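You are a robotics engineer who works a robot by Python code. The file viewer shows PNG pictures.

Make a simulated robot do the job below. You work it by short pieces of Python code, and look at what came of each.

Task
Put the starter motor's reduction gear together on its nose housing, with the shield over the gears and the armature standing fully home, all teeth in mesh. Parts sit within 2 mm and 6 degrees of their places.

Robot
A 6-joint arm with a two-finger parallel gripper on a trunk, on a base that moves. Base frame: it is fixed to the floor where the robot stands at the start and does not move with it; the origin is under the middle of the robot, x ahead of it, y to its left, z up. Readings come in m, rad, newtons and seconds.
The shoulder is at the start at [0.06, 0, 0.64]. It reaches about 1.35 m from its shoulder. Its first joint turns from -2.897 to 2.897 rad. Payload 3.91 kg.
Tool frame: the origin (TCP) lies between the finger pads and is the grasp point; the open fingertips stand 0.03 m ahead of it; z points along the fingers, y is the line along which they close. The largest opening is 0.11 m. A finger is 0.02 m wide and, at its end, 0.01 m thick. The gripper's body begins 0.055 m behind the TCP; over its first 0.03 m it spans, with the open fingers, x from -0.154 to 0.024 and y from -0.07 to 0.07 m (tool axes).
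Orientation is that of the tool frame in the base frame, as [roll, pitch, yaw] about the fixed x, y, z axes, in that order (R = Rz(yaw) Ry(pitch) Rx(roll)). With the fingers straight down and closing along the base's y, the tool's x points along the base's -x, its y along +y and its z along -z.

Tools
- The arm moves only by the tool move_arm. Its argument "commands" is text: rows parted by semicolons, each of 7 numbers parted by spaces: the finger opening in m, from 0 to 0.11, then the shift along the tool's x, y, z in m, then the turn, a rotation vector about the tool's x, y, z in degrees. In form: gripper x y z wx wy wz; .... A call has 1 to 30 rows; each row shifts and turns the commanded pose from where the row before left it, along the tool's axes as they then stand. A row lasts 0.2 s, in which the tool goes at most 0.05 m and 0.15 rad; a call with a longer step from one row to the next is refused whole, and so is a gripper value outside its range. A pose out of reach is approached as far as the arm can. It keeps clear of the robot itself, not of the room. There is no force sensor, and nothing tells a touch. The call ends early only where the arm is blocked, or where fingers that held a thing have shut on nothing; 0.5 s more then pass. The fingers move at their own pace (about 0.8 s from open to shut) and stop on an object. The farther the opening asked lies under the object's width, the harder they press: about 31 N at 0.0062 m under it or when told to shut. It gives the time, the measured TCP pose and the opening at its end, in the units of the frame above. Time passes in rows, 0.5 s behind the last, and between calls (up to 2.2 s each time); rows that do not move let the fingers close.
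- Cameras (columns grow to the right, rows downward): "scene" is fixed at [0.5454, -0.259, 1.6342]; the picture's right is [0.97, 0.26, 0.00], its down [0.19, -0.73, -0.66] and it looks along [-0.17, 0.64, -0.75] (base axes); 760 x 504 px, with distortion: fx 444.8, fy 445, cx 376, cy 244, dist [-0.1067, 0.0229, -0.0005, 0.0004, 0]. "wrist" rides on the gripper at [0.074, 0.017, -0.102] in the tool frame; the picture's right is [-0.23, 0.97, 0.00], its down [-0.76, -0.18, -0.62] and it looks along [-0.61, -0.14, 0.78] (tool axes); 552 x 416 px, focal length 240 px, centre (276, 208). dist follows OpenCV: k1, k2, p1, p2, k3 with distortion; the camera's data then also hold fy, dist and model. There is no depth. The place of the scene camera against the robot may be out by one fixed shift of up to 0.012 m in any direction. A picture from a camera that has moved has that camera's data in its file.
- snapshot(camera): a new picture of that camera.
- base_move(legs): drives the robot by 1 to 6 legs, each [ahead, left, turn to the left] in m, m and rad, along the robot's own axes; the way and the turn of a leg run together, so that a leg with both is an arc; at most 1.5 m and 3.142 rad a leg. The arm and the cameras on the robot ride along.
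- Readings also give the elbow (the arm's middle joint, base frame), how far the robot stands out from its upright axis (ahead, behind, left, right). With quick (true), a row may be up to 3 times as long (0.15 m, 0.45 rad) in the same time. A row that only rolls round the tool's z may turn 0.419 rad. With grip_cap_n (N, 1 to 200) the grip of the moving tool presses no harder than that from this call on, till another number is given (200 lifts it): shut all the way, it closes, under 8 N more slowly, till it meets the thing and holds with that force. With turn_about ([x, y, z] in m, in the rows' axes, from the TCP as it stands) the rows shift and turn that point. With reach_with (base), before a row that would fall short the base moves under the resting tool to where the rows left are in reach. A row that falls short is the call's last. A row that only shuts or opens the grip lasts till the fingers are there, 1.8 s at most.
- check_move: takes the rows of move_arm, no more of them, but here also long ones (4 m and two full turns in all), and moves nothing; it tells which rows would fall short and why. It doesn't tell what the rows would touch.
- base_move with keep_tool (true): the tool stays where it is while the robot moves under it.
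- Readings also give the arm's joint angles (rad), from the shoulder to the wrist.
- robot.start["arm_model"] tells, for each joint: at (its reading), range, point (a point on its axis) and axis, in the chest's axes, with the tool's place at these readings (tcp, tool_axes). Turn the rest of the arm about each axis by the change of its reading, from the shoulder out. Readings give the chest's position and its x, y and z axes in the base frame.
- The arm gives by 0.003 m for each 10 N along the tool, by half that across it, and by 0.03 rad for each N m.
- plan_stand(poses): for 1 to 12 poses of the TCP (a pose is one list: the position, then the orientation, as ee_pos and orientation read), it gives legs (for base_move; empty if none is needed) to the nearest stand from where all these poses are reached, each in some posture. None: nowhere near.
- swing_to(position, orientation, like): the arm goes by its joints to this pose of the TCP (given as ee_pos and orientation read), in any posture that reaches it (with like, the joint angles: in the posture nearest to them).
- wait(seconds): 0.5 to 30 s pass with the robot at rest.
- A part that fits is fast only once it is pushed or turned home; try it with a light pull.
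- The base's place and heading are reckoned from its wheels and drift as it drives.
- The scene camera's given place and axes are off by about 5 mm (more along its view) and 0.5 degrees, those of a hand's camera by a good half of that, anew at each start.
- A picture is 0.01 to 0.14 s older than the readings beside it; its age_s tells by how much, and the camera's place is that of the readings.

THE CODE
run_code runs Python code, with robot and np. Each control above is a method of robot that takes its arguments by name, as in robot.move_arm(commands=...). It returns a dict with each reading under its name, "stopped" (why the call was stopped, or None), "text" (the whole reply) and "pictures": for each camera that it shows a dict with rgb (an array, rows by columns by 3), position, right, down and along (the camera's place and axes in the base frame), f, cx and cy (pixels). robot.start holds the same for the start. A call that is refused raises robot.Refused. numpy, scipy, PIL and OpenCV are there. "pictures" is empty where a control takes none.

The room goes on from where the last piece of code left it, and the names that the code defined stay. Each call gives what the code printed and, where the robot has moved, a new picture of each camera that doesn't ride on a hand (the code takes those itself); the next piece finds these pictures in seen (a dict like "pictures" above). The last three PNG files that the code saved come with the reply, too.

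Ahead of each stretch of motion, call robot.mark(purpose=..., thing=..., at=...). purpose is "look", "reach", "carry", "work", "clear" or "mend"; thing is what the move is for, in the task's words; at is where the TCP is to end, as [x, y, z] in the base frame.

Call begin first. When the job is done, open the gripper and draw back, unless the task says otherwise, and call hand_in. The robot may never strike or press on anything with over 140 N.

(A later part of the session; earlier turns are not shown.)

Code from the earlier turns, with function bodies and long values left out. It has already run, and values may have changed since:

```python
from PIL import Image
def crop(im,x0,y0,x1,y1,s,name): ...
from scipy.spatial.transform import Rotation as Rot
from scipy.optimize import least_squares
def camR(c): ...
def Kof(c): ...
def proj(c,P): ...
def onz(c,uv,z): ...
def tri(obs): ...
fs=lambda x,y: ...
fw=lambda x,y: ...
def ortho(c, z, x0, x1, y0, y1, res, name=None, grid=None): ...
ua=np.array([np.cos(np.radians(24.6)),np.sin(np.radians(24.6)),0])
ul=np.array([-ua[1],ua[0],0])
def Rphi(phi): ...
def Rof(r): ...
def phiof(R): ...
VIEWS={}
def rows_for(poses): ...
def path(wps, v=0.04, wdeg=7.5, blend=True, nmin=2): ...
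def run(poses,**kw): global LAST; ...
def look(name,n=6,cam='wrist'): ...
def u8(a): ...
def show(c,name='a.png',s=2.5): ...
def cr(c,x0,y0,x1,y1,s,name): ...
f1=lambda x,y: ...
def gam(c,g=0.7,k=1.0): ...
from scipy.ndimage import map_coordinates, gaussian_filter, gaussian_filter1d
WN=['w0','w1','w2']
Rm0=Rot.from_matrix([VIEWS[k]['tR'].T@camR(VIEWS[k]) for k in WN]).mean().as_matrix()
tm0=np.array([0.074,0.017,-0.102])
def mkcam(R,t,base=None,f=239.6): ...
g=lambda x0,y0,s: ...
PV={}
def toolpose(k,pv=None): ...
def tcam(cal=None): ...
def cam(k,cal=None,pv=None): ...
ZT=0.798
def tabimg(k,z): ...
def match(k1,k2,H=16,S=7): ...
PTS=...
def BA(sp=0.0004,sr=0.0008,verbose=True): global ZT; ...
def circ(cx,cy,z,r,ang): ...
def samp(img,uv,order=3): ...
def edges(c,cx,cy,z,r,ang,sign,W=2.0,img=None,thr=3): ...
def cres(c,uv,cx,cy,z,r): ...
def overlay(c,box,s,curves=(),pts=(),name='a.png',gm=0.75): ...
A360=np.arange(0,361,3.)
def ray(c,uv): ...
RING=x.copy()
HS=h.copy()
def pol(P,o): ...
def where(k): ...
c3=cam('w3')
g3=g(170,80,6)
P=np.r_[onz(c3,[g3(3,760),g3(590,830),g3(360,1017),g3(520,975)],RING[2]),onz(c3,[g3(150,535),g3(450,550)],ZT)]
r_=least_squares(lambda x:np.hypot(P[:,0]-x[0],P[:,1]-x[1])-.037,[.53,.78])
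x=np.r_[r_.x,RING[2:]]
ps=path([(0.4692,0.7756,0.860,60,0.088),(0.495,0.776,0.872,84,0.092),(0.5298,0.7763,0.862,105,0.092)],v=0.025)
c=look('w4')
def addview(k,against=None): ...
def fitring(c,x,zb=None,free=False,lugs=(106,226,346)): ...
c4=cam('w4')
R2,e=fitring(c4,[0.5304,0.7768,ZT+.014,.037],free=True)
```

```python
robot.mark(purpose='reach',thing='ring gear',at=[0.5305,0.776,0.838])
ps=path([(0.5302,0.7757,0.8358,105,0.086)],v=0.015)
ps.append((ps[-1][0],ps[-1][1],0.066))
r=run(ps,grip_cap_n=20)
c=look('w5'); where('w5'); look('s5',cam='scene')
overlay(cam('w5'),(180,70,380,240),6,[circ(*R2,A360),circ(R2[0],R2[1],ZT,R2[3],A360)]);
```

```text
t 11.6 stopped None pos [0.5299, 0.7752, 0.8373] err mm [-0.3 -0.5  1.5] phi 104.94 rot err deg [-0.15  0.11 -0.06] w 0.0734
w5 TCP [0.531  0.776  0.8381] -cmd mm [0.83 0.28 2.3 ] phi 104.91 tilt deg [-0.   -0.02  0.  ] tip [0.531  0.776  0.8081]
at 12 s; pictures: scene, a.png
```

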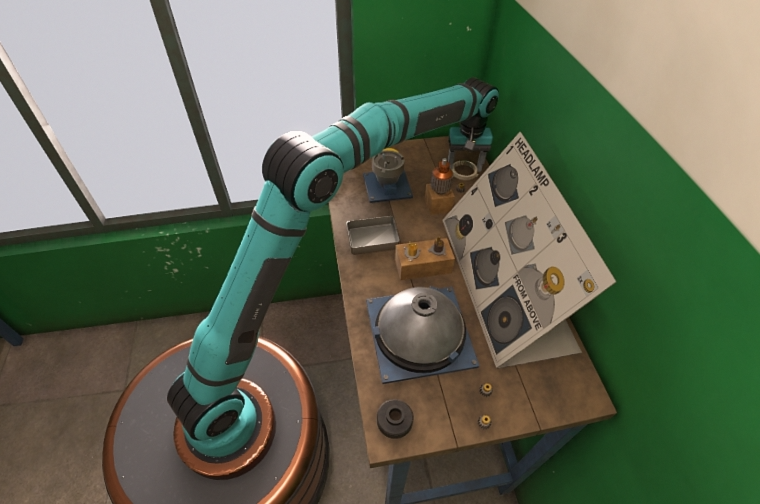

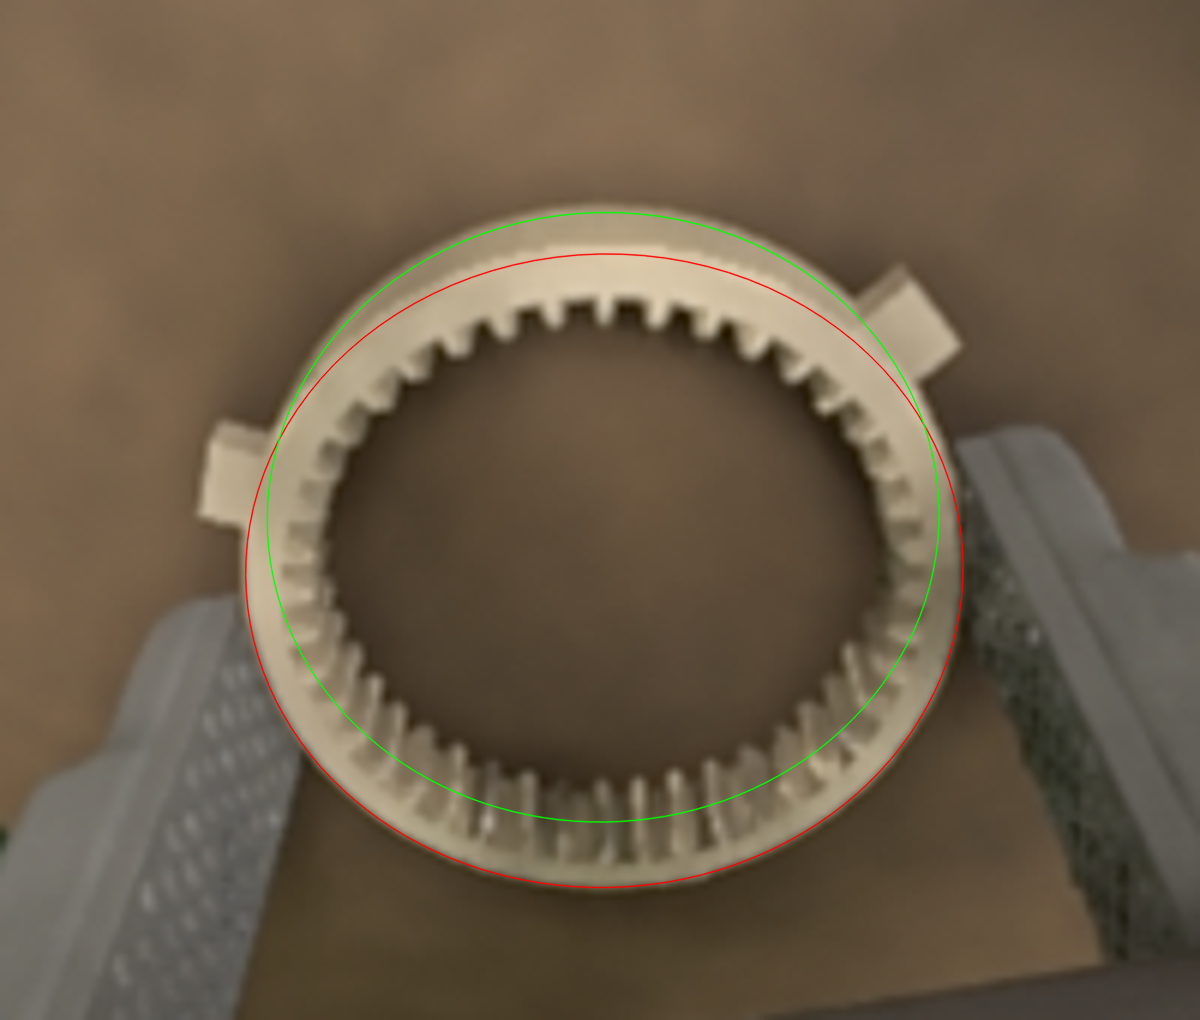

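```python
_BP={}
def toolpose(k,pv=None):
    if k not in _BP:
        v=VIEWS[k]; Rt=camR(v)@Rm0.T; Rt=Rot.from_matrix([Rt,v['tR']]).mean().as_matrix(); _BP[k]=((v['position']-Rt@tm0+v['tp'])/2,Rt)
    pt,Rt=_BP[k]
    pv=PV.get(k) if pv is None else pv
    if pv is not None: pt=pt+pv[:3]; Rt=Rot.from_rotvec(pv[3:]).as_matrix()@Rt
    return pt,Rt
addview('w5',['w1','w2','w4'])
BA(0.0006,0.001,False)
for k in WN: where(k)
c5=cam('w5'); R5,e=fitring(c5,R2,free=True); print(R5,e)
def toothphase(c,x,N,rs,an):
    an=np.array(an,float); F=0
    for rr in rs:
        pr=samp(c['rgb'].mean(2),proj(c,circ(x[0],x[1],x[2],rr,an))); pr=pr-gaussian_filter1d(pr,360/N/abs(an[1]-an[0])*.7)
        F=F+(pr*np.hanning(len(an))**.5*np.exp(1j*N*np.radians(an))).mean()
    return (np.degrees(np.angle(F))/N)%(360/N),abs(F)/len(rs)
for an in (np.arange(210,335,.25),np.arange(20,160,.25)):
    ph,am=toothphase(c5,R5,42,[.031,.0315,.032],an); print(ph,am,ph+180/42+np.round((225-ph-180/42)/(360/42))*360/42)
g5=g(180,70,6); print(pol(onz(c5,[g5(910,280),g5(964,345),g5(212,440),g5(197,517)],.8040),R5))
def fithous(h):
    c1=cam('w1'); c0=cam('w0')
    for it in range(3):
        W=3 if it<1 else 1.5
        na=np.r_[36:134:3,156:254:3,276:374:3]
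        E=[(c1,edges(c1,h[0],h[1],h[2],h[4],na,1,W),2,4),(c1,edges(c1,h[0],h[1],h[2],h[5],np.r_[36:134:3,230:254:3,276:374:3],-1,W),2,5),(c1,edges(c1,h[0],h[1],h[3],h[6],np.r_[40:370:4],1,W),3,6),
           (c0,edges(c0,h[0],h[1],h[3],h[6],np.r_[60:340:6],1,1.5),3,6),(c0,edges(c0,h[0],h[1],h[2],h[5],np.r_[60:105:3,280:320:3],-1,1.5),2,5)]
        h=least_squares(lambda h:np.concatenate([cres(c,e,h[0],h[1],h[i],h[j])*(1 if c is c1 else .4) for c,e,i,j in E]),h,x_scale=1e-3,loss='soft_l1',f_scale=.2).x
    return h
HS=fithous(HS); print(HS)
```

```text
w5 {'w1': 33, 'w2': 41, 'w4': 60}
dt mm [ 0.7383 -1.7475 -2.1239] [0.3915 0.2358 0.6966] dr deg [ 0.367   0.0655 -0.0511] [0.04   0.0412 0.0939] f 239.54668672372384 ZT 0.7977049934231552 0.0007834106023720437
w4 [ 0.294  -0.0563  0.5961] [ 0.0715  0.0187 -0.0419]
w5 [ 0.7052  0.3579 -0.2221] [0.039  0.0172 0.0461]
w0 TCP [0.0573 0.6187 1.1429] -cmd mm [ 0.52  0.52 -0.58] phi 0.01 tilt deg [-0.08  0.09  0.  ] tip [0.0573 0.6187 1.1129]
w1 TCP [0.3458 0.6766 0.9949] -cmd mm [ 0.76  1.55 -0.13] phi 34.87 tilt deg [-0.09  0.02  0.  ] tip [0.3457 0.6765 0.9649]
w2 TCP [0.4572 0.7711 0.8965] -cmd mm [-0.78  0.08  1.55] phi 60.13 tilt deg [-0.11 -0.38 -0.  ] tip [0.4574 0.771  0.8665]
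w3 TCP [0.4689 0.7756 0.8427] -cmd mm [-0.34 -0.02  8.46] phi 60.19 tilt deg [-0.41 -1.11 -0.  ] tip [0.4694 0.7754 0.8127]
w4 TCP [0.5307 0.7766 0.8644] -cmd mm [0.87 0.25 2.38] phi 104.99 tilt deg [-0.19  0.06 -0.  ] tip [0.5306 0.7765 0.8344]
w5 TCP [0.5311 0.7759 0.8374] -cmd mm [0.9  0.18 1.63] phi 104.97 tilt deg [-0.04  0.06 -0.  ] tip [0.5311 0.7759 0.8074]
[0.5309 0.7752 0.8118 0.0367] 0.12252995126480214
6.669084867442182 18.323146064241076 225.24051343887075
7.038916340649205 4.886793717847358 225.61034491207778
(array([42.61, 42.96, 42.72, 43.21]), array([230.18, 218.59, 340.1 , 352.05]))
[0.3302 0.6549 0.8899 0.8821 0.0375 0.0433 0.0274]
at 12 s; pictures: none, as the robot has not moved
```

```python
robot.mark(purpose='carry',thing='ring gear',at=[0.330,0.655,0.921])
ps=path([(0.5302,0.7757,0.875,105,0.066),(0.48,0.752,0.945,115,0.066),(0.36,0.673,0.968,140,0.066),(0.3292,0.6548,0.962,144.75,0.066),(0.3292,0.6548,0.933,144.75,0.066)],v=0.03)
print(len(ps),robot.check_move(commands=rows_for(ps))['text'])
r=run(ps)
c=look('w6'); where('w6'); look('s6',cam='scene'); h=HS
overlay(cam('w6'),(180,70,380,240),6,[circ(h[0],h[1],h[2],h[5],A360),circ(h[0],h[1],h[3],h[6],A360)]); show(gam(c),'b.png')
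```

```text
14 every row is in reach
t 14.9 stopped None pos [0.3284, 0.6539, 0.9358] err mm [-0.8 -0.9  2.8] phi 144.71 rot err deg [-0.09 -0.29 -0.04] w 0.0734
w6 TCP [0.3283 0.6544 0.935 ] -cmd mm [-0.86 -0.39  1.98] phi 144.73 tilt deg [-0.04 -0.22  0.  ] tip [0.3285 0.6544 0.905 ]
at 15 s; pictures: scene, a.png, b.png
```

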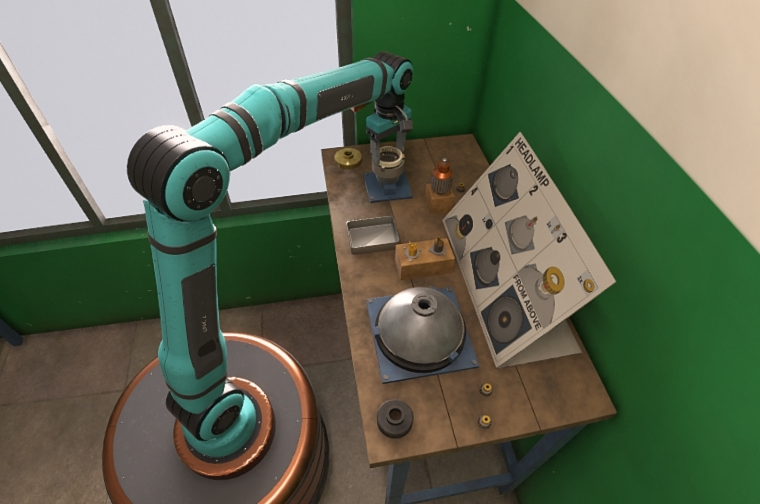

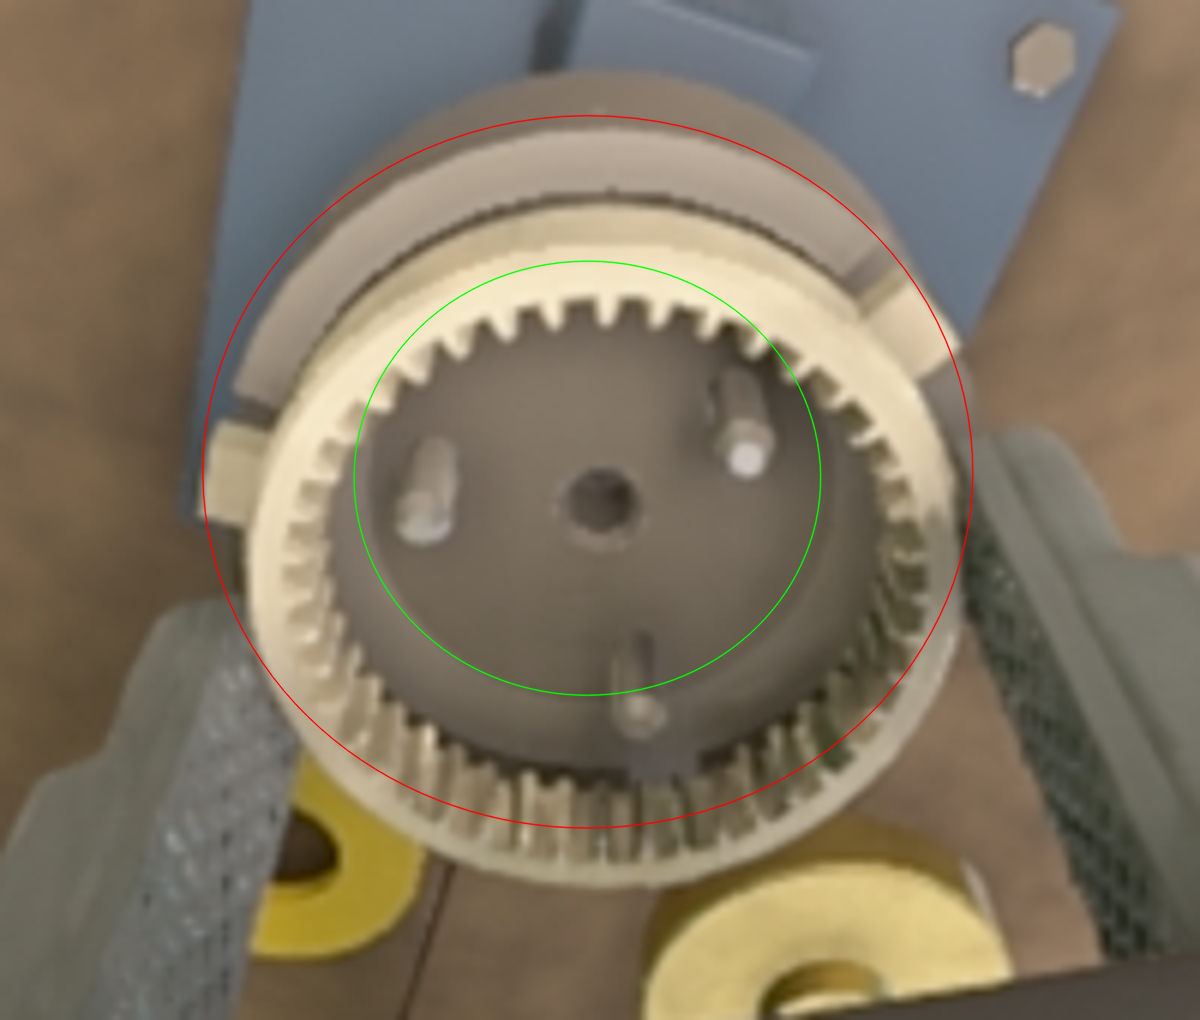

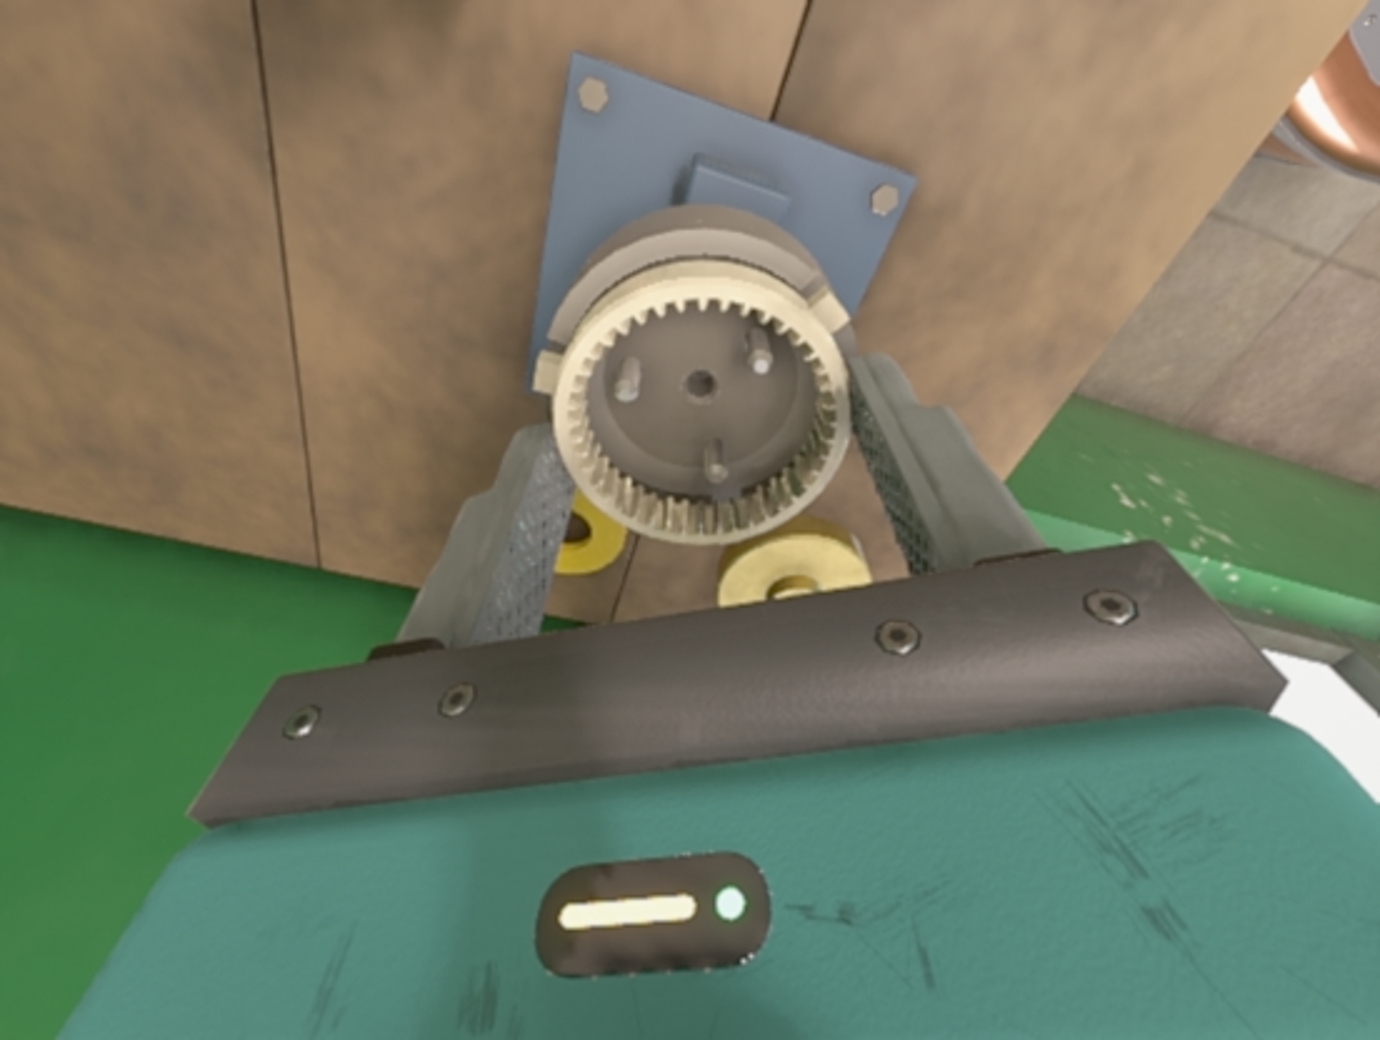

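```python
addview('w6',['w0','w1','w2','w4','w5'])
PTS['bn'].append(('w6',g5(1042,59)))
PTS['hole']=[('w0',fw(455,942)),('w1',f1(543,785)),('w6',g5(602,504))]
PTS['pin265']=[('w0',fw(395,987)),('w1',f1(338,730)),('w6',g5(746,459))]
PTS['pin145']=[('w0',fw(497,931)),('w1',f1(714,700)),('w6',g5(641,721))]
PTS['pin25']=[('w1',f1(553,1027)),('w6',g5(421,526))]
BA(0.0006,0.001,True)
for k in WN: where(k)
HS=fithous(HS); print(HS); h=HS
c6=cam('w6')
overlay(c6,(200,70,355,225),8,[circ(h[0],h[1],h[2],h[5],A360),circ(h[0],h[1],h[3],h[6],A360),circ(h[0],h[1],h[2],h[4],A360),circ(h[0],h[1],h[3],h[4],A360),circ(h[0],h[1],h[3],.005,A360)]);
```

```text
w6 {'w0': 60, 'w1': 60, 'w2': 60, 'w4': 60, 'w5': 42}
bf [0.2619 0.6791 0.8078] [-0.1  -0.06  0.05 -0.01]
bn [0.3048 0.5866 0.8078] [-0.1  -0.23  0.19 -0.01  0.23 -0.37]
pC [0.5313 0.6925 0.8199] [-0.06  0.05  0.18 -0.04]
hole [0.3297 0.6543 0.882 ] [ 0.06  0.04  0.01 -0.2  -0.02 -0.13]
pin265 [0.3277 0.6343 0.899 ] [-0.14  0.25  1.03 -0.34  0.13 -0.6 ]
pin145 [0.3126 0.6659 0.8982] [ 0.37 -0.04 -0.64 -0.04  0.4  -0.12]
pin25 [0.3478 0.663  0.899 ] [ 0.13  0.19  0.27 -0.1 ]
tips [-0.0038 -0.3461  0.2189  0.4754 -0.8606 -0.0782 -1.0009  1.6377] screws [-0.0402 -1.0512 -0.1847 -0.304 ]
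dt mm [ 1.1719 -1.5742 -2.5979] [0.3558 0.2186 0.6935] dr deg [ 0.4033  0.0484 -0.0324] [0.0327 0.0327 0.0875] f 239.6737273133118 ZT 0.7980431306458748 0.0007575737570323548
w0 [0.1252 0.3591 0.0846] [-0.0412  0.0147 -0.0198]
w1 [-1.2293 -0.5975 -0.4995] [0.0688 0.0522 0.0056]
w2 [-0.6206 -0.1553  0.0684] [-0.0553  0.0178 -0.02  ]
w3 [ 0.0474 -0.2145  0.2257] [-0.0497  0.0138  0.0488]
w4 [ 0.0324 -0.0929  0.6487] [ 0.0521  0.0215 -0.0188]
w5 [ 0.4464  0.3263 -0.1872] [0.0225 0.0166 0.0669]
w6 [ 0.8916  0.3321 -0.2918] [ 0.0437  0.0189 -0.0325]
w0 TCP [0.0572 0.6188 1.1432] -cmd mm [ 0.43  0.62 -0.28] phi -0.02 tilt deg [-0.09  0.12  0.  ] tip [0.0572 0.6188 1.1132]
w1 TCP [0.3456 0.6764 0.9948] -cmd mm [ 0.57  1.35 -0.16] phi 34.87 tilt deg [-0.08  0.01  0.  ] tip [0.3456 0.6763 0.9648]
w2 TCP [0.4571 0.771  0.8965] -cmd mm [-0.88 -0.03  1.53] phi 60.14 tilt deg [-0.1  -0.39 -0.  ] tip [0.4573 0.7709 0.8665]
w3 TCP [0.4688 0.7755 0.8426] -cmd mm [-0.38 -0.11  8.42] phi 60.20 tilt deg [-0.4 -1.1 -0. ] tip [0.4694 0.7753 0.8126]
w4 TCP [0.5304 0.7765 0.8644] -cmd mm [0.61 0.22 2.43] phi 105.01 tilt deg [-0.2   0.06 -0.  ] tip [0.5304 0.7764 0.8344]
w5 TCP [0.5308 0.7759 0.8375] -cmd mm [0.64 0.15 1.66] phi 104.99 tilt deg [-0.05  0.06 -0.  ] tip [0.5308 0.7758 0.8075]
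w6 TCP [0.3292 0.6547 0.9347] -cmd mm [ 0.04 -0.05  1.69] phi 144.70 tilt deg [-0.  -0.2  0. ] tip [0.3293 0.6547 0.9047]
[0.3298 0.6546 0.8905 0.8827 0.0375 0.0432 0.0274]
at 15 s; pictures: a.png
```

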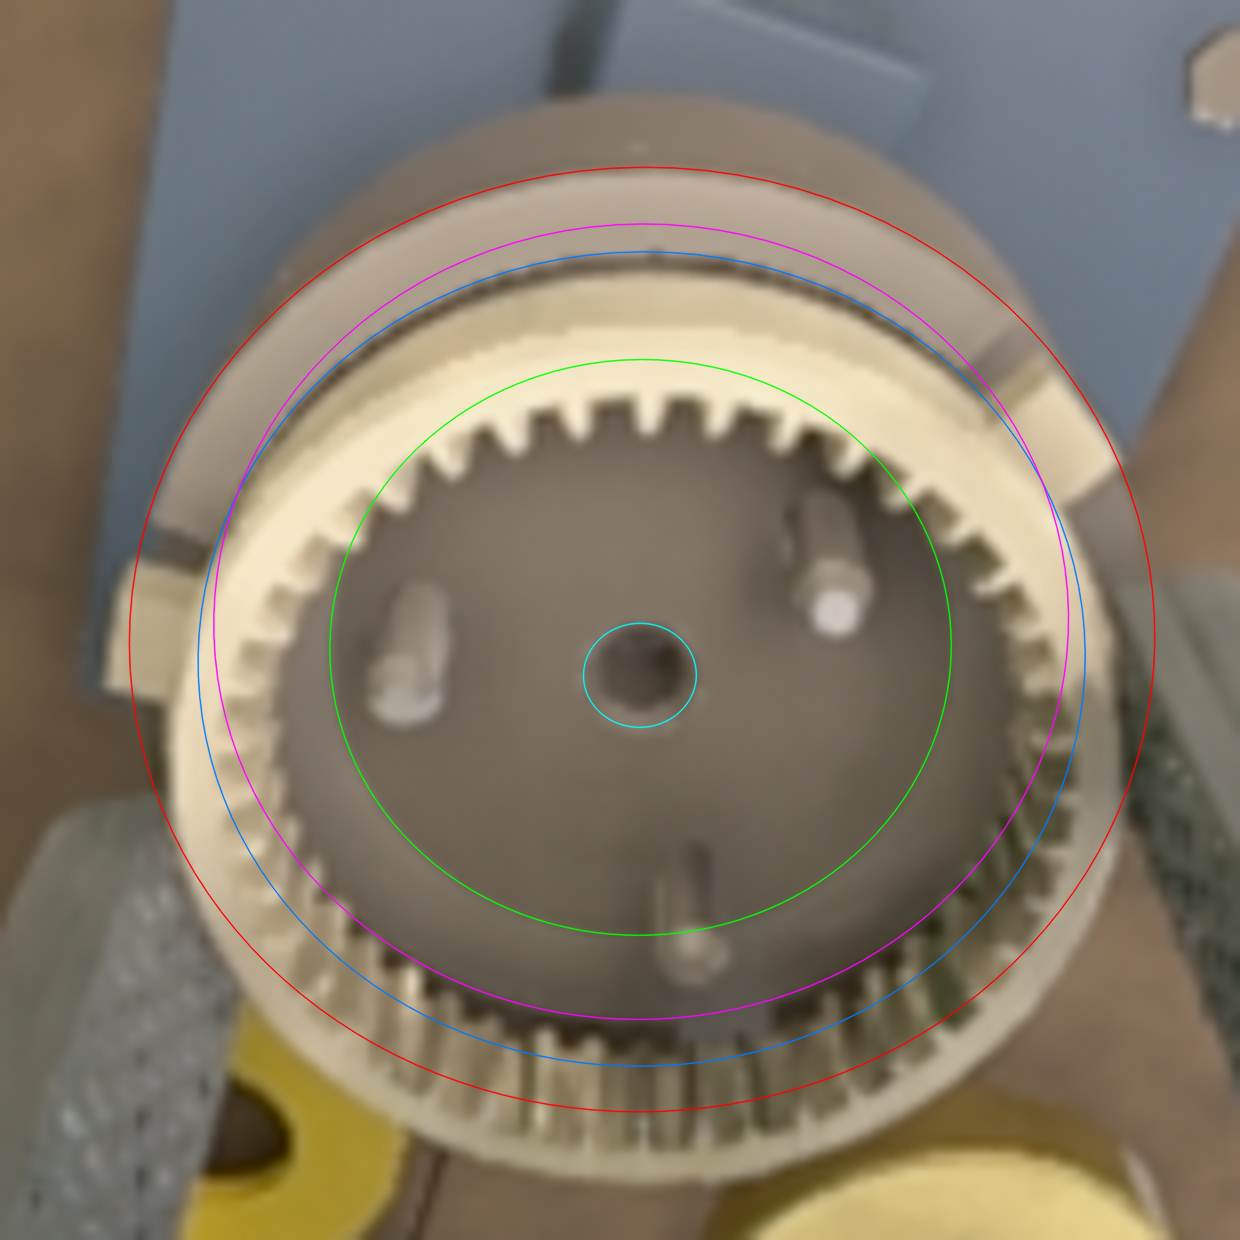

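```python
c5=cam('w5'); R5,e=fitring(c5,R5,free=True); print(R5,e)
p5,Q5=toolpose('w5'); p6,Q6=toolpose('w6')
rb=Q5.T@(np.array([R5[0],R5[1],ZT])-p5); rt=Q5.T@(R5[:3]-p5); print('in tool',rb,rt)
B=p6+Q6@rb; T=p6+Q6@rt; print('ring bottom',B,'top',T)
R6,e=fitring(c6,np.r_[T,R5[3]],zb=B[2],lugs=(25,145,265)); print(R6,e)
ph,am=toothphase(c6,T,42,[.031,.0315,.032],np.arange(250,375,.25)); print('lug',ph+180/42+np.round((265-ph-180/42)/(360/42))*360/42)
e1=edges(c6,h[0],h[1],h[2],h[4],np.r_[280:370:2],1,1.5); e2=edges(c6,h[0],h[1],h[2],h[5],np.r_[280:370:2],-1,1.5)
print(cres(c6,e1,h[0],h[1],h[2],h[4]).round(2)); print(cres(c6,e2,h[0],h[1],h[2],h[5]).round(2))
g6=g(200,70,8)
print(pol(onz(c6,[g6(152,518),g6(212,543),g6(1016,318),g6(966,368)],h[2]),h))
print(pol(onz(c6,[g6(680,1025),g6(770,1012)],h[3]+.001),h))
c1=cam('w1')
q=pol(onz(c1,[f1(*uv) for uv in [(532,1150),(531,1201),(614,1146),(618,1196),(836,532),(884,494),(884,625),(931,599),(214,569),(156,545),(180,666),(122,648)]],h[2]),h); print(q[1].reshape(3,4),q[1].reshape(3,4).mean(1))
```

```text
[0.5307 0.7748 0.8123 0.0367] 0.12486899285049331
in tool [0.0009 0.0003 0.0394] [0.0009 0.0003 0.0252]
ring bottom [0.3299 0.654  0.8953] top [0.3299 0.6539 0.9095]
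[0.3299 0.6538 0.9095 0.0367] 0.11270042821782009
lug 264.683397822172
[ 0.11  0.   -0.06  0.06  0.06  0.06 -0.11 -0.17 -0.06 -0.11 -0.11  0.   -0.06 -0.17 -0.28  0.   -0.28 -0.28 -0.28 -0.17 -0.06 -0.28 -0.11 -0.33 -0.06 -0.17
 -0.22 -0.28 -0.28 -0.28 -0.23 -0.17 -0.23 -0.17 -0.29 -0.06 -0.12 -0.06 -0.    0.06 -0.12  0.   -0.06  0.06  0.12]
[-0.22 -0.27 -0.37 -0.37 -0.32 -0.21 -0.21 -0.37 -0.42 -0.37 -0.21 -0.37 -0.26 -0.37 -0.42 -0.37 -0.47 -0.47 -0.42 -0.32 -0.21 -0.37 -0.42 -0.32 -0.37 -0.27
 -0.37 -0.43 -0.43 -0.27 -0.22 -0.33 -0.38 -0.33 -0.28 -0.28 -0.39 -0.45 -0.39 -0.23 -0.17 -0.29 -0.35 -0.23 -0.18]
(array([42.9 , 37.91, 43.04, 38.11]), array([ 17.78,  17.85, 271.52, 271.78]))
(array([37.72, 38.21]), array([138.33, 152.07]))
[[ 18.17  18.23  32.72  31.7 ]
 [152.33 151.74 138.07 138.18]
 [256.8  258.63 271.46 272.  ]] [ 25.205  145.08   264.7225]
at 15 s; pictures: none, as the robot has not moved
```

```python
def P_(x,y,z,phi,g): return (np.array([x,y,z],float),Rphi(phi),g)
ps=[P_(0.3290,0.6555,z,145.0,0.066) for z in (0.931,0.928,0.925,0.922,0.9195)]
r=run(ps)
c=look('w7'); addview('w7',['w1','w6']); BA(0.0006,0.001,False); p7,Q7=where('w7'); print('ring bottom',p7+Q7@rb)
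c7=cam('w7')
overlay(c7,(200,70,355,225),8,[circ(h[0],h[1],h[2],h[5],A360),circ(h[0],h[1],h[3]+.014,.0367,A360),circ(h[0],h[1],h[3],.005,A360)]);
look('s7',cam='scene'); cr(VIEWS['s7'],355,130,425,205,14,'b.png')
```

```text
t 16.2 stopped None pos [0.3295, 0.6554, 0.9234] err mm [ 0.5 -0.1  3.9] phi 145.28 rot err deg [ 0.04 -0.1   0.28] w 0.073
w7 {'w1': 60, 'w6': 60}
dt mm [ 1.2289 -1.5231 -2.7295] [0.3234 0.1958 0.6658] dr deg [ 0.3901  0.0524 -0.0084] [0.0306 0.0317 0.0817] f 239.65184882777848 ZT 0.7983190460030312 0.0007327168315181486
w6 [ 0.7364  0.4611 -0.1644] [ 0.0572  0.0217 -0.0299]
w7 [ 0.209  -0.3087 -0.867 ] [-0.0406  0.0022 -0.0196]
w7 TCP [0.3295 0.6552 0.9227] -cmd mm [ 0.47 -0.3   3.22] phi 145.21 tilt deg [-0.01 -0.07  0.  ] tip [0.3295 0.6552 0.8927]
ring bottom [0.3301 0.6544 0.8833]
at 16 s; pictures: scene, a.png, b.png
```

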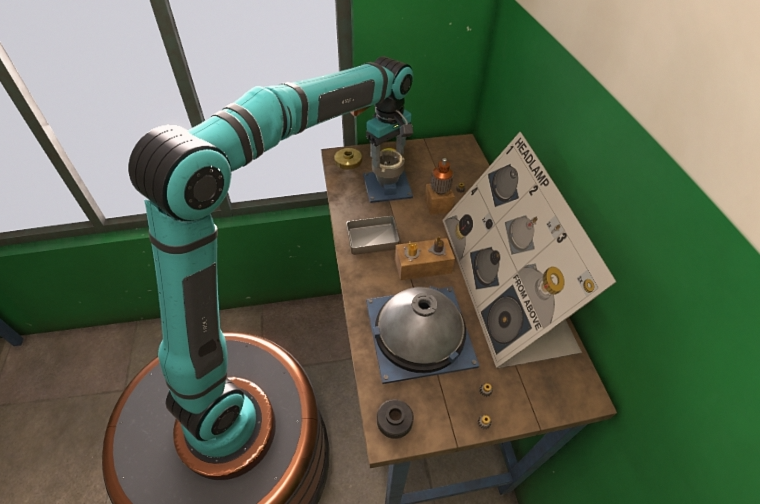

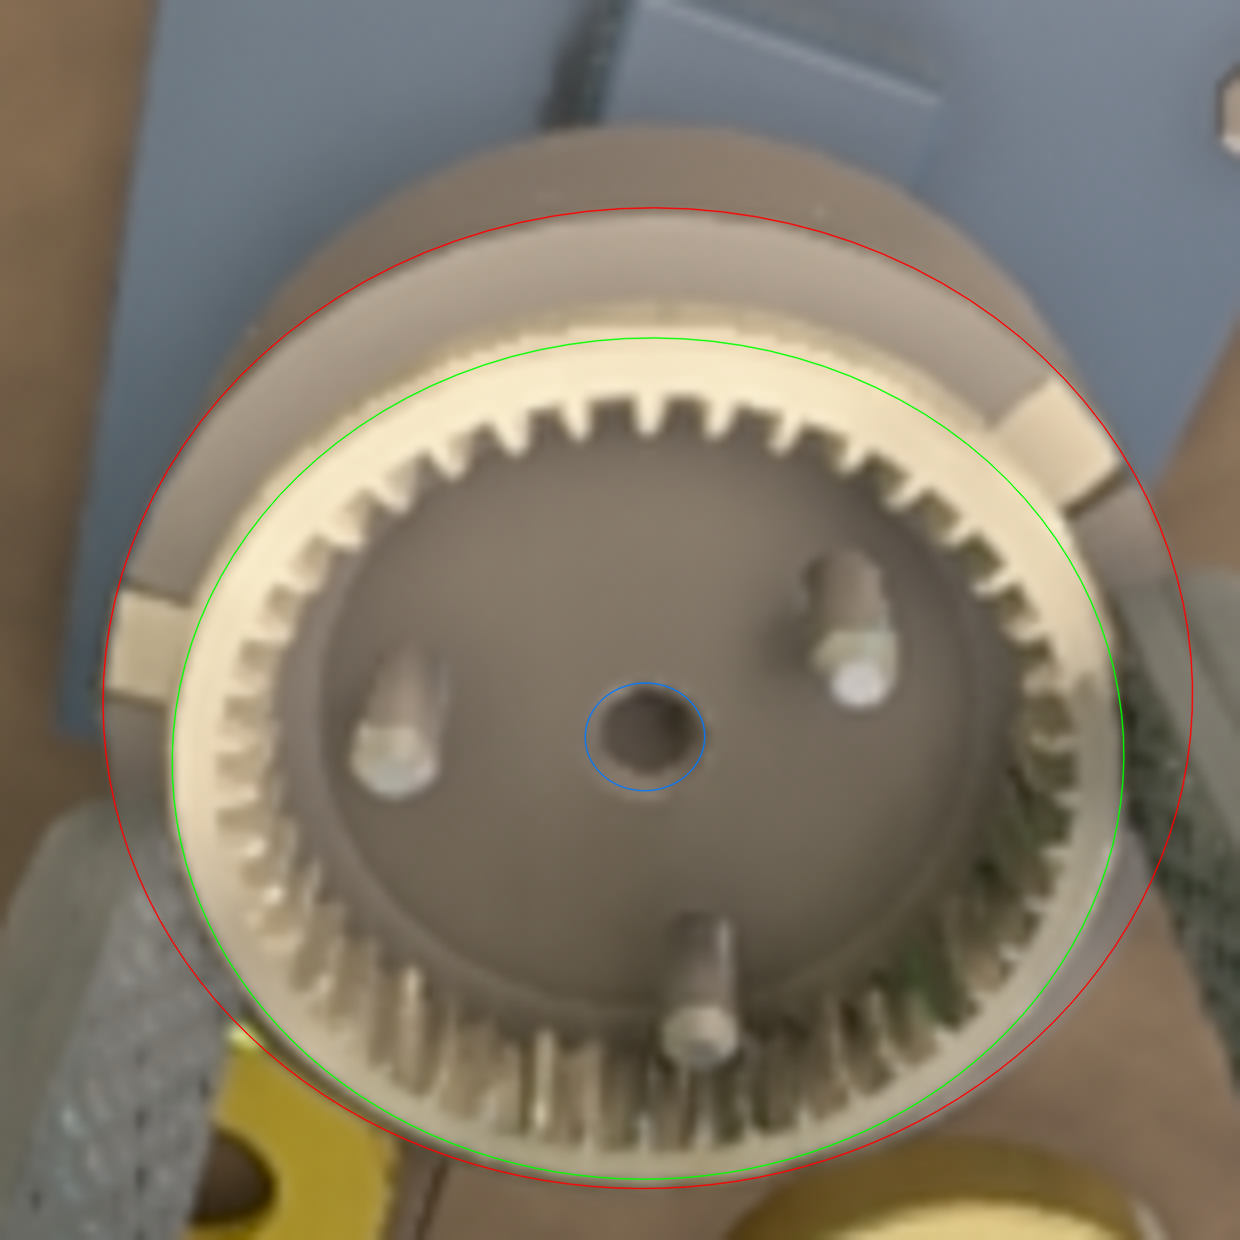

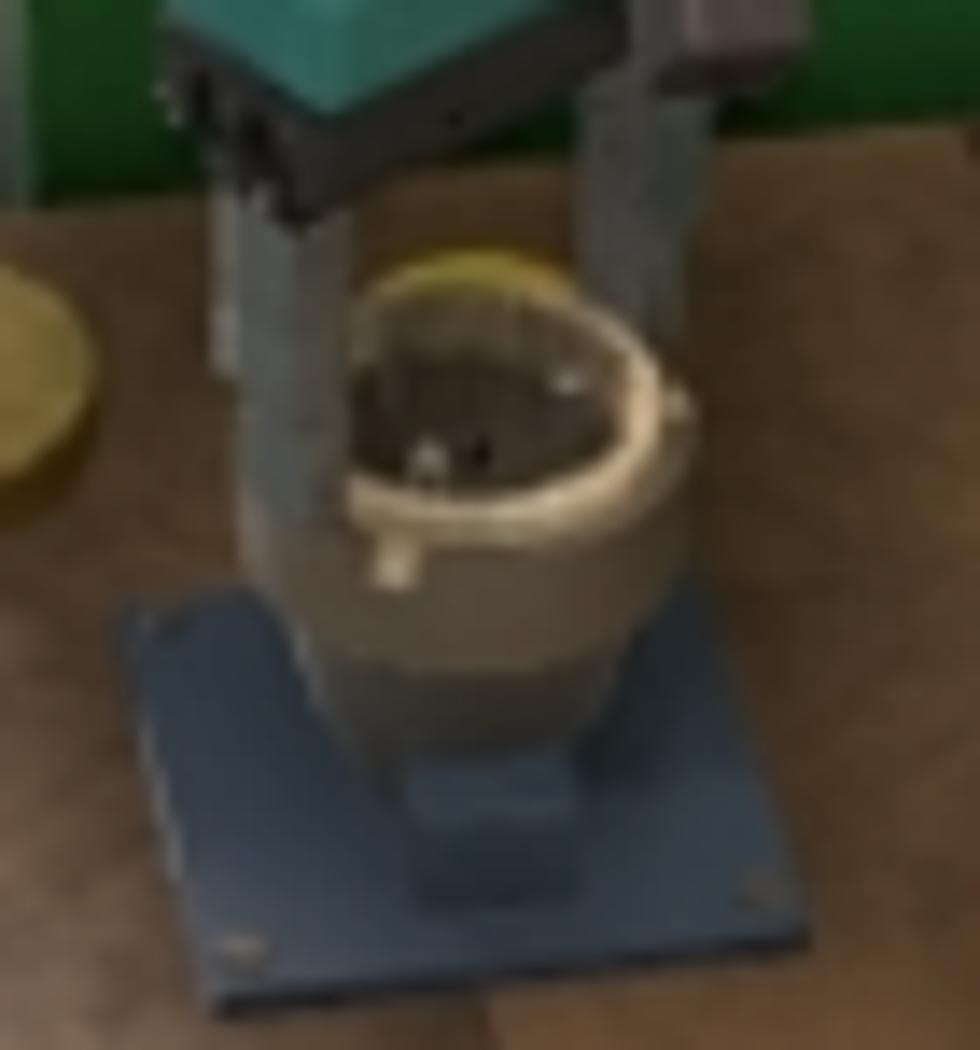

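```python
robot.mark(purpose='work',thing='ring gear',at=[0.3295,0.655,0.922])
r=run([P_(0.3290,0.6555,z,145.0,0.066) for z in (0.9175,0.916)])
c=look('w8'); addview('w8',['w6','w7']); BA(0.0006,0.001,False); p8,Q8=where('w8'); where('w7'); print('ring bottom',p8+Q8@rb)
c8=cam('w8'); HS=fithous(HS); h=HS; print(h)
overlay(c8,(200,70,355,225),8,[circ(h[0],h[1],h[2],h[5],A360),circ(h[0],h[1],h[3]+.014,.0367,A360),circ(h[0],h[1],h[3],.005,A360)]);
def shift(k1,k2,box):
    x0,y0,x1,y1=box; a=VIEWS[k1]['rgb'].mean(2); b=VIEWS[k2]['rgb'].mean(2)
    Y,X=np.mgrid[y0:y1,x0:x1]; A=a[y0:y1,x0:x1]
    f=lambda d:(map_coordinates(b,[Y+d[1],X+d[0]],order=3)*d[2]+d[3]-A).ravel()
    return least_squares(f,[0.01,0.01,1,0.1],diff_step=1e-2).x[:2]
print('ring in picture',shift('w7','w8',(260,112,305,128)),shift('w6','w7',(260,112,305,128)),'hole',shift('w7','w8',(270,150,292,172)))
```

```text
t 16.9 stopped None pos [0.3294, 0.6556, 0.9234] err mm [0.4 0.1 7.4] phi 145.28 rot err deg [ 0.07 -0.05  0.28] w 0.073
w8 {'w6': 60, 'w7': 60}
dt mm [ 1.2678 -1.5041 -2.806 ] [0.3093 0.1849 0.6539] dr deg [0.3741 0.0505 0.0057] [0.0297 0.0313 0.0787] f 239.6505188943678 ZT 0.7985089201805172 0.000719910385314308
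w7 [ 0.1152 -0.251  -0.7625] [-0.0229 -0.0062 -0.0142]
w8 [ 0.2296 -0.1416 -0.7554] [-0.0745  0.0445 -0.0357]
w8 TCP [0.3294 0.6555 0.9228] -cmd mm [ 0.38 -0.03  6.82] phi 145.18 tilt deg [ 0.01  0.   -0.  ] tip [0.3294 0.6555 0.8928]
w7 TCP [0.3294 0.6553 0.9228] -cmd mm [ 0.38 -0.24  3.32] phi 145.21 tilt deg [ 0.01 -0.07  0.  ] tip [0.3294 0.6553 0.8928]
ring bottom [0.3299 0.6547 0.8834]
[0.3296 0.6546 0.8909 0.8831 0.0375 0.0432 0.0274]
ring in picture [0.0011 0.0101] [-0.0231  0.0459] hole [ 0.085 -0.523]
at 17 s; pictures: scene, a.png
```

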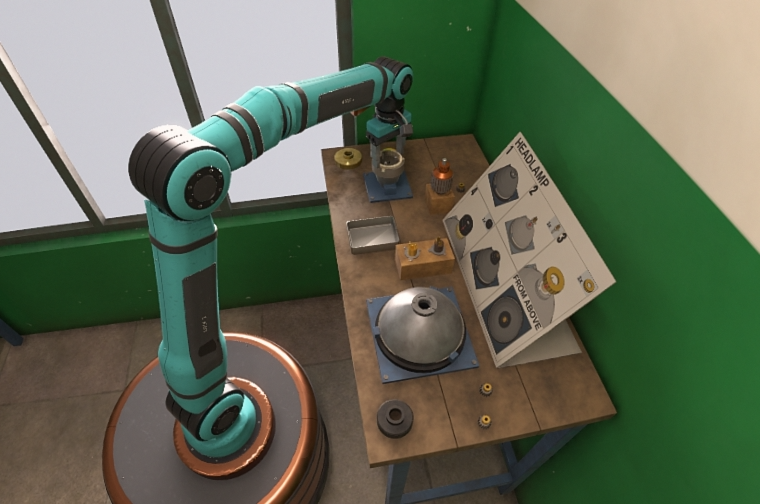

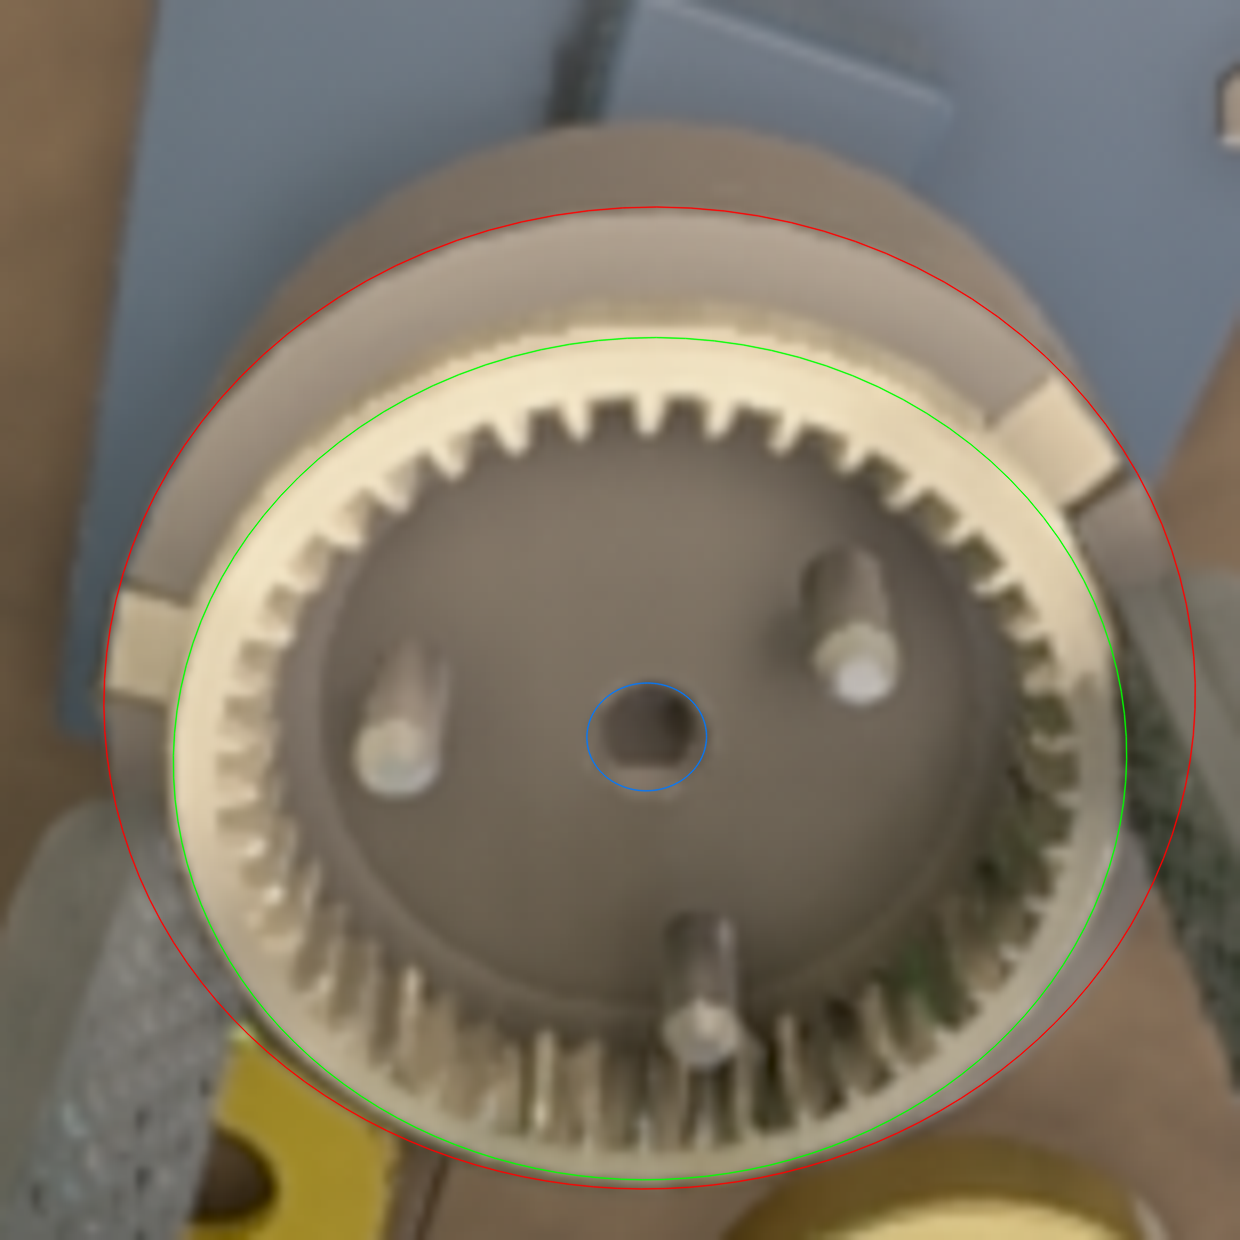

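```python
def yel(c): r=c['rgb']; return (r[...,0]+r[...,1])/2-r[...,2]
x=np.array([0.5312,0.6925,0.8203,0.0075,0.0027])
CS={k:cam(k) for k in ['w1','w2','w3','w4']}
for it in range(3):
    E=[]
    for k,c in CS.items():
        an=np.r_[10:170:5] if k=='w4' else np.r_[0:360:6]
        E+=[(c,edges(c,*x[:4],an,-1,1.5),3)]
        if k!='w1': E+=[(c,edges(c,*x[:3],x[4],np.r_[30:150:10] if k=='w4' else an,1,1.5),4)]
    r_=least_squares(lambda x:np.concatenate([cres(c,e,x[0],x[1],x[2],x[j]) for c,e,j in E]),x,x_scale=1e-3,loss='soft_l1',f_scale=.2); x=r_.x
print(x*1e3,np.std(r_.fun),'height',x[2]-ZT); PC=x.copy()
c4=CS['w4']; c3=CS['w3']
for N in (14,15,16):
    print(N,toothphase(c4,[x[0],x[1],ZT+.012],N,[.0105,.011,.0115],np.arange(-5,180,.5)))
def planet_curves(x,y,zb,ph,H=0.022,Hg=0.012,rt=0.01275,rr=0.0094):
    cs=[circ(x,y,zb+H,.0075,A360),circ(x,y,zb+Hg,.0075,A360),circ(x,y,zb+Hg,rr,A360)]
    T=[np.r_[circ(x,y,zb+Hg,rr,a),circ(x,y,zb+Hg,rt,a),circ(x,y,zb,rt,a)] for a in ph+24*np.arange(15)]
    return cs+T
ph,_=toothphase(c4,[x[0],x[1],ZT+.012],15,[.0105,.011,.0115],np.arange(-5,180,.5)); PHC=ph
cv=planet_curves(x[0],x[1],ZT,ph,H=x[2]-ZT)
overlay(c3,(80,105,155,170),16,cv,name='a.png'); overlay(c4,(250,0,320,45),16,cv,name='b.png')
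# scene camera correction
S0=dict(VIEWS['s0'])
known=[(PC[:3],fs(1366,495)),([0.3296,0.6546,0.8825],fs(633,273)),([0.2617,0.679,0.808],fs(417,392)),([0.3046,0.5866,0.808],fs(472,628)),([0.3275,0.6343,0.899],fs(603,270)),([0.3126,0.6659,0.899],fs(583,192)),
       ([0.0572,0.6188-.06,1.1132],(263.875,90.375)),([0.0572,0.6188+.06,1.1132],(285.375,66.0))]
def scam(x,k='s0'):
    d=dict(VIEWS[k]); R=Rot.from_rotvec(x[3:]).as_matrix()@camR(S0); d.update(position=S0['position']+x[:3],right=R[:,0],down=R[:,1],along=R[:,2]); return d
r_=least_squares(lambda x:np.r_[(proj(scam(x),[k[0] for k in known])-[k[1] for k in known]).ravel()/.4,x[:3]/.008,x[3:]/.009],np.zeros(6),x_scale=1e-3); SX=r_.x; print(SX,r_.fun)
o=[ortho(gam(c),z,0.42,0.56,0.56,0.72,0.0003,None,0.02) for c,z in ((scam(SX),ZT),(CS['w1'],ZT),(CS['w2'],ZT))]
Image.fromarray(np.hstack(o)).save('c.png')
```

```text
[531.0701 692.5368 820.5665   7.0923   2.9473] 0.12552266071022689 height 0.022057593972470757
14 (np.float64(7.232063116006688), np.float64(8.373344767384744))
15 (np.float64(12.382085909467804), np.float64(9.761327591393968))
16 (np.float64(16.955989811526585), np.float64(5.899757807205799))
[ 0.0053 -0.0077  0.0055 -0.0075  0.0016  0.0059] [-0.4637 -0.9701 -0.5635  1.0052  0.4025 -0.1586  1.0356  0.6645  0.5173  0.8102 -0.5835  0.1508  0.7854 -0.8591 -1.1271 -0.4877  0.6638 -0.9612  0.6841
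 -0.8342  0.1823  0.6586]
at 17 s; pictures: a.png, b.png, c.png
```

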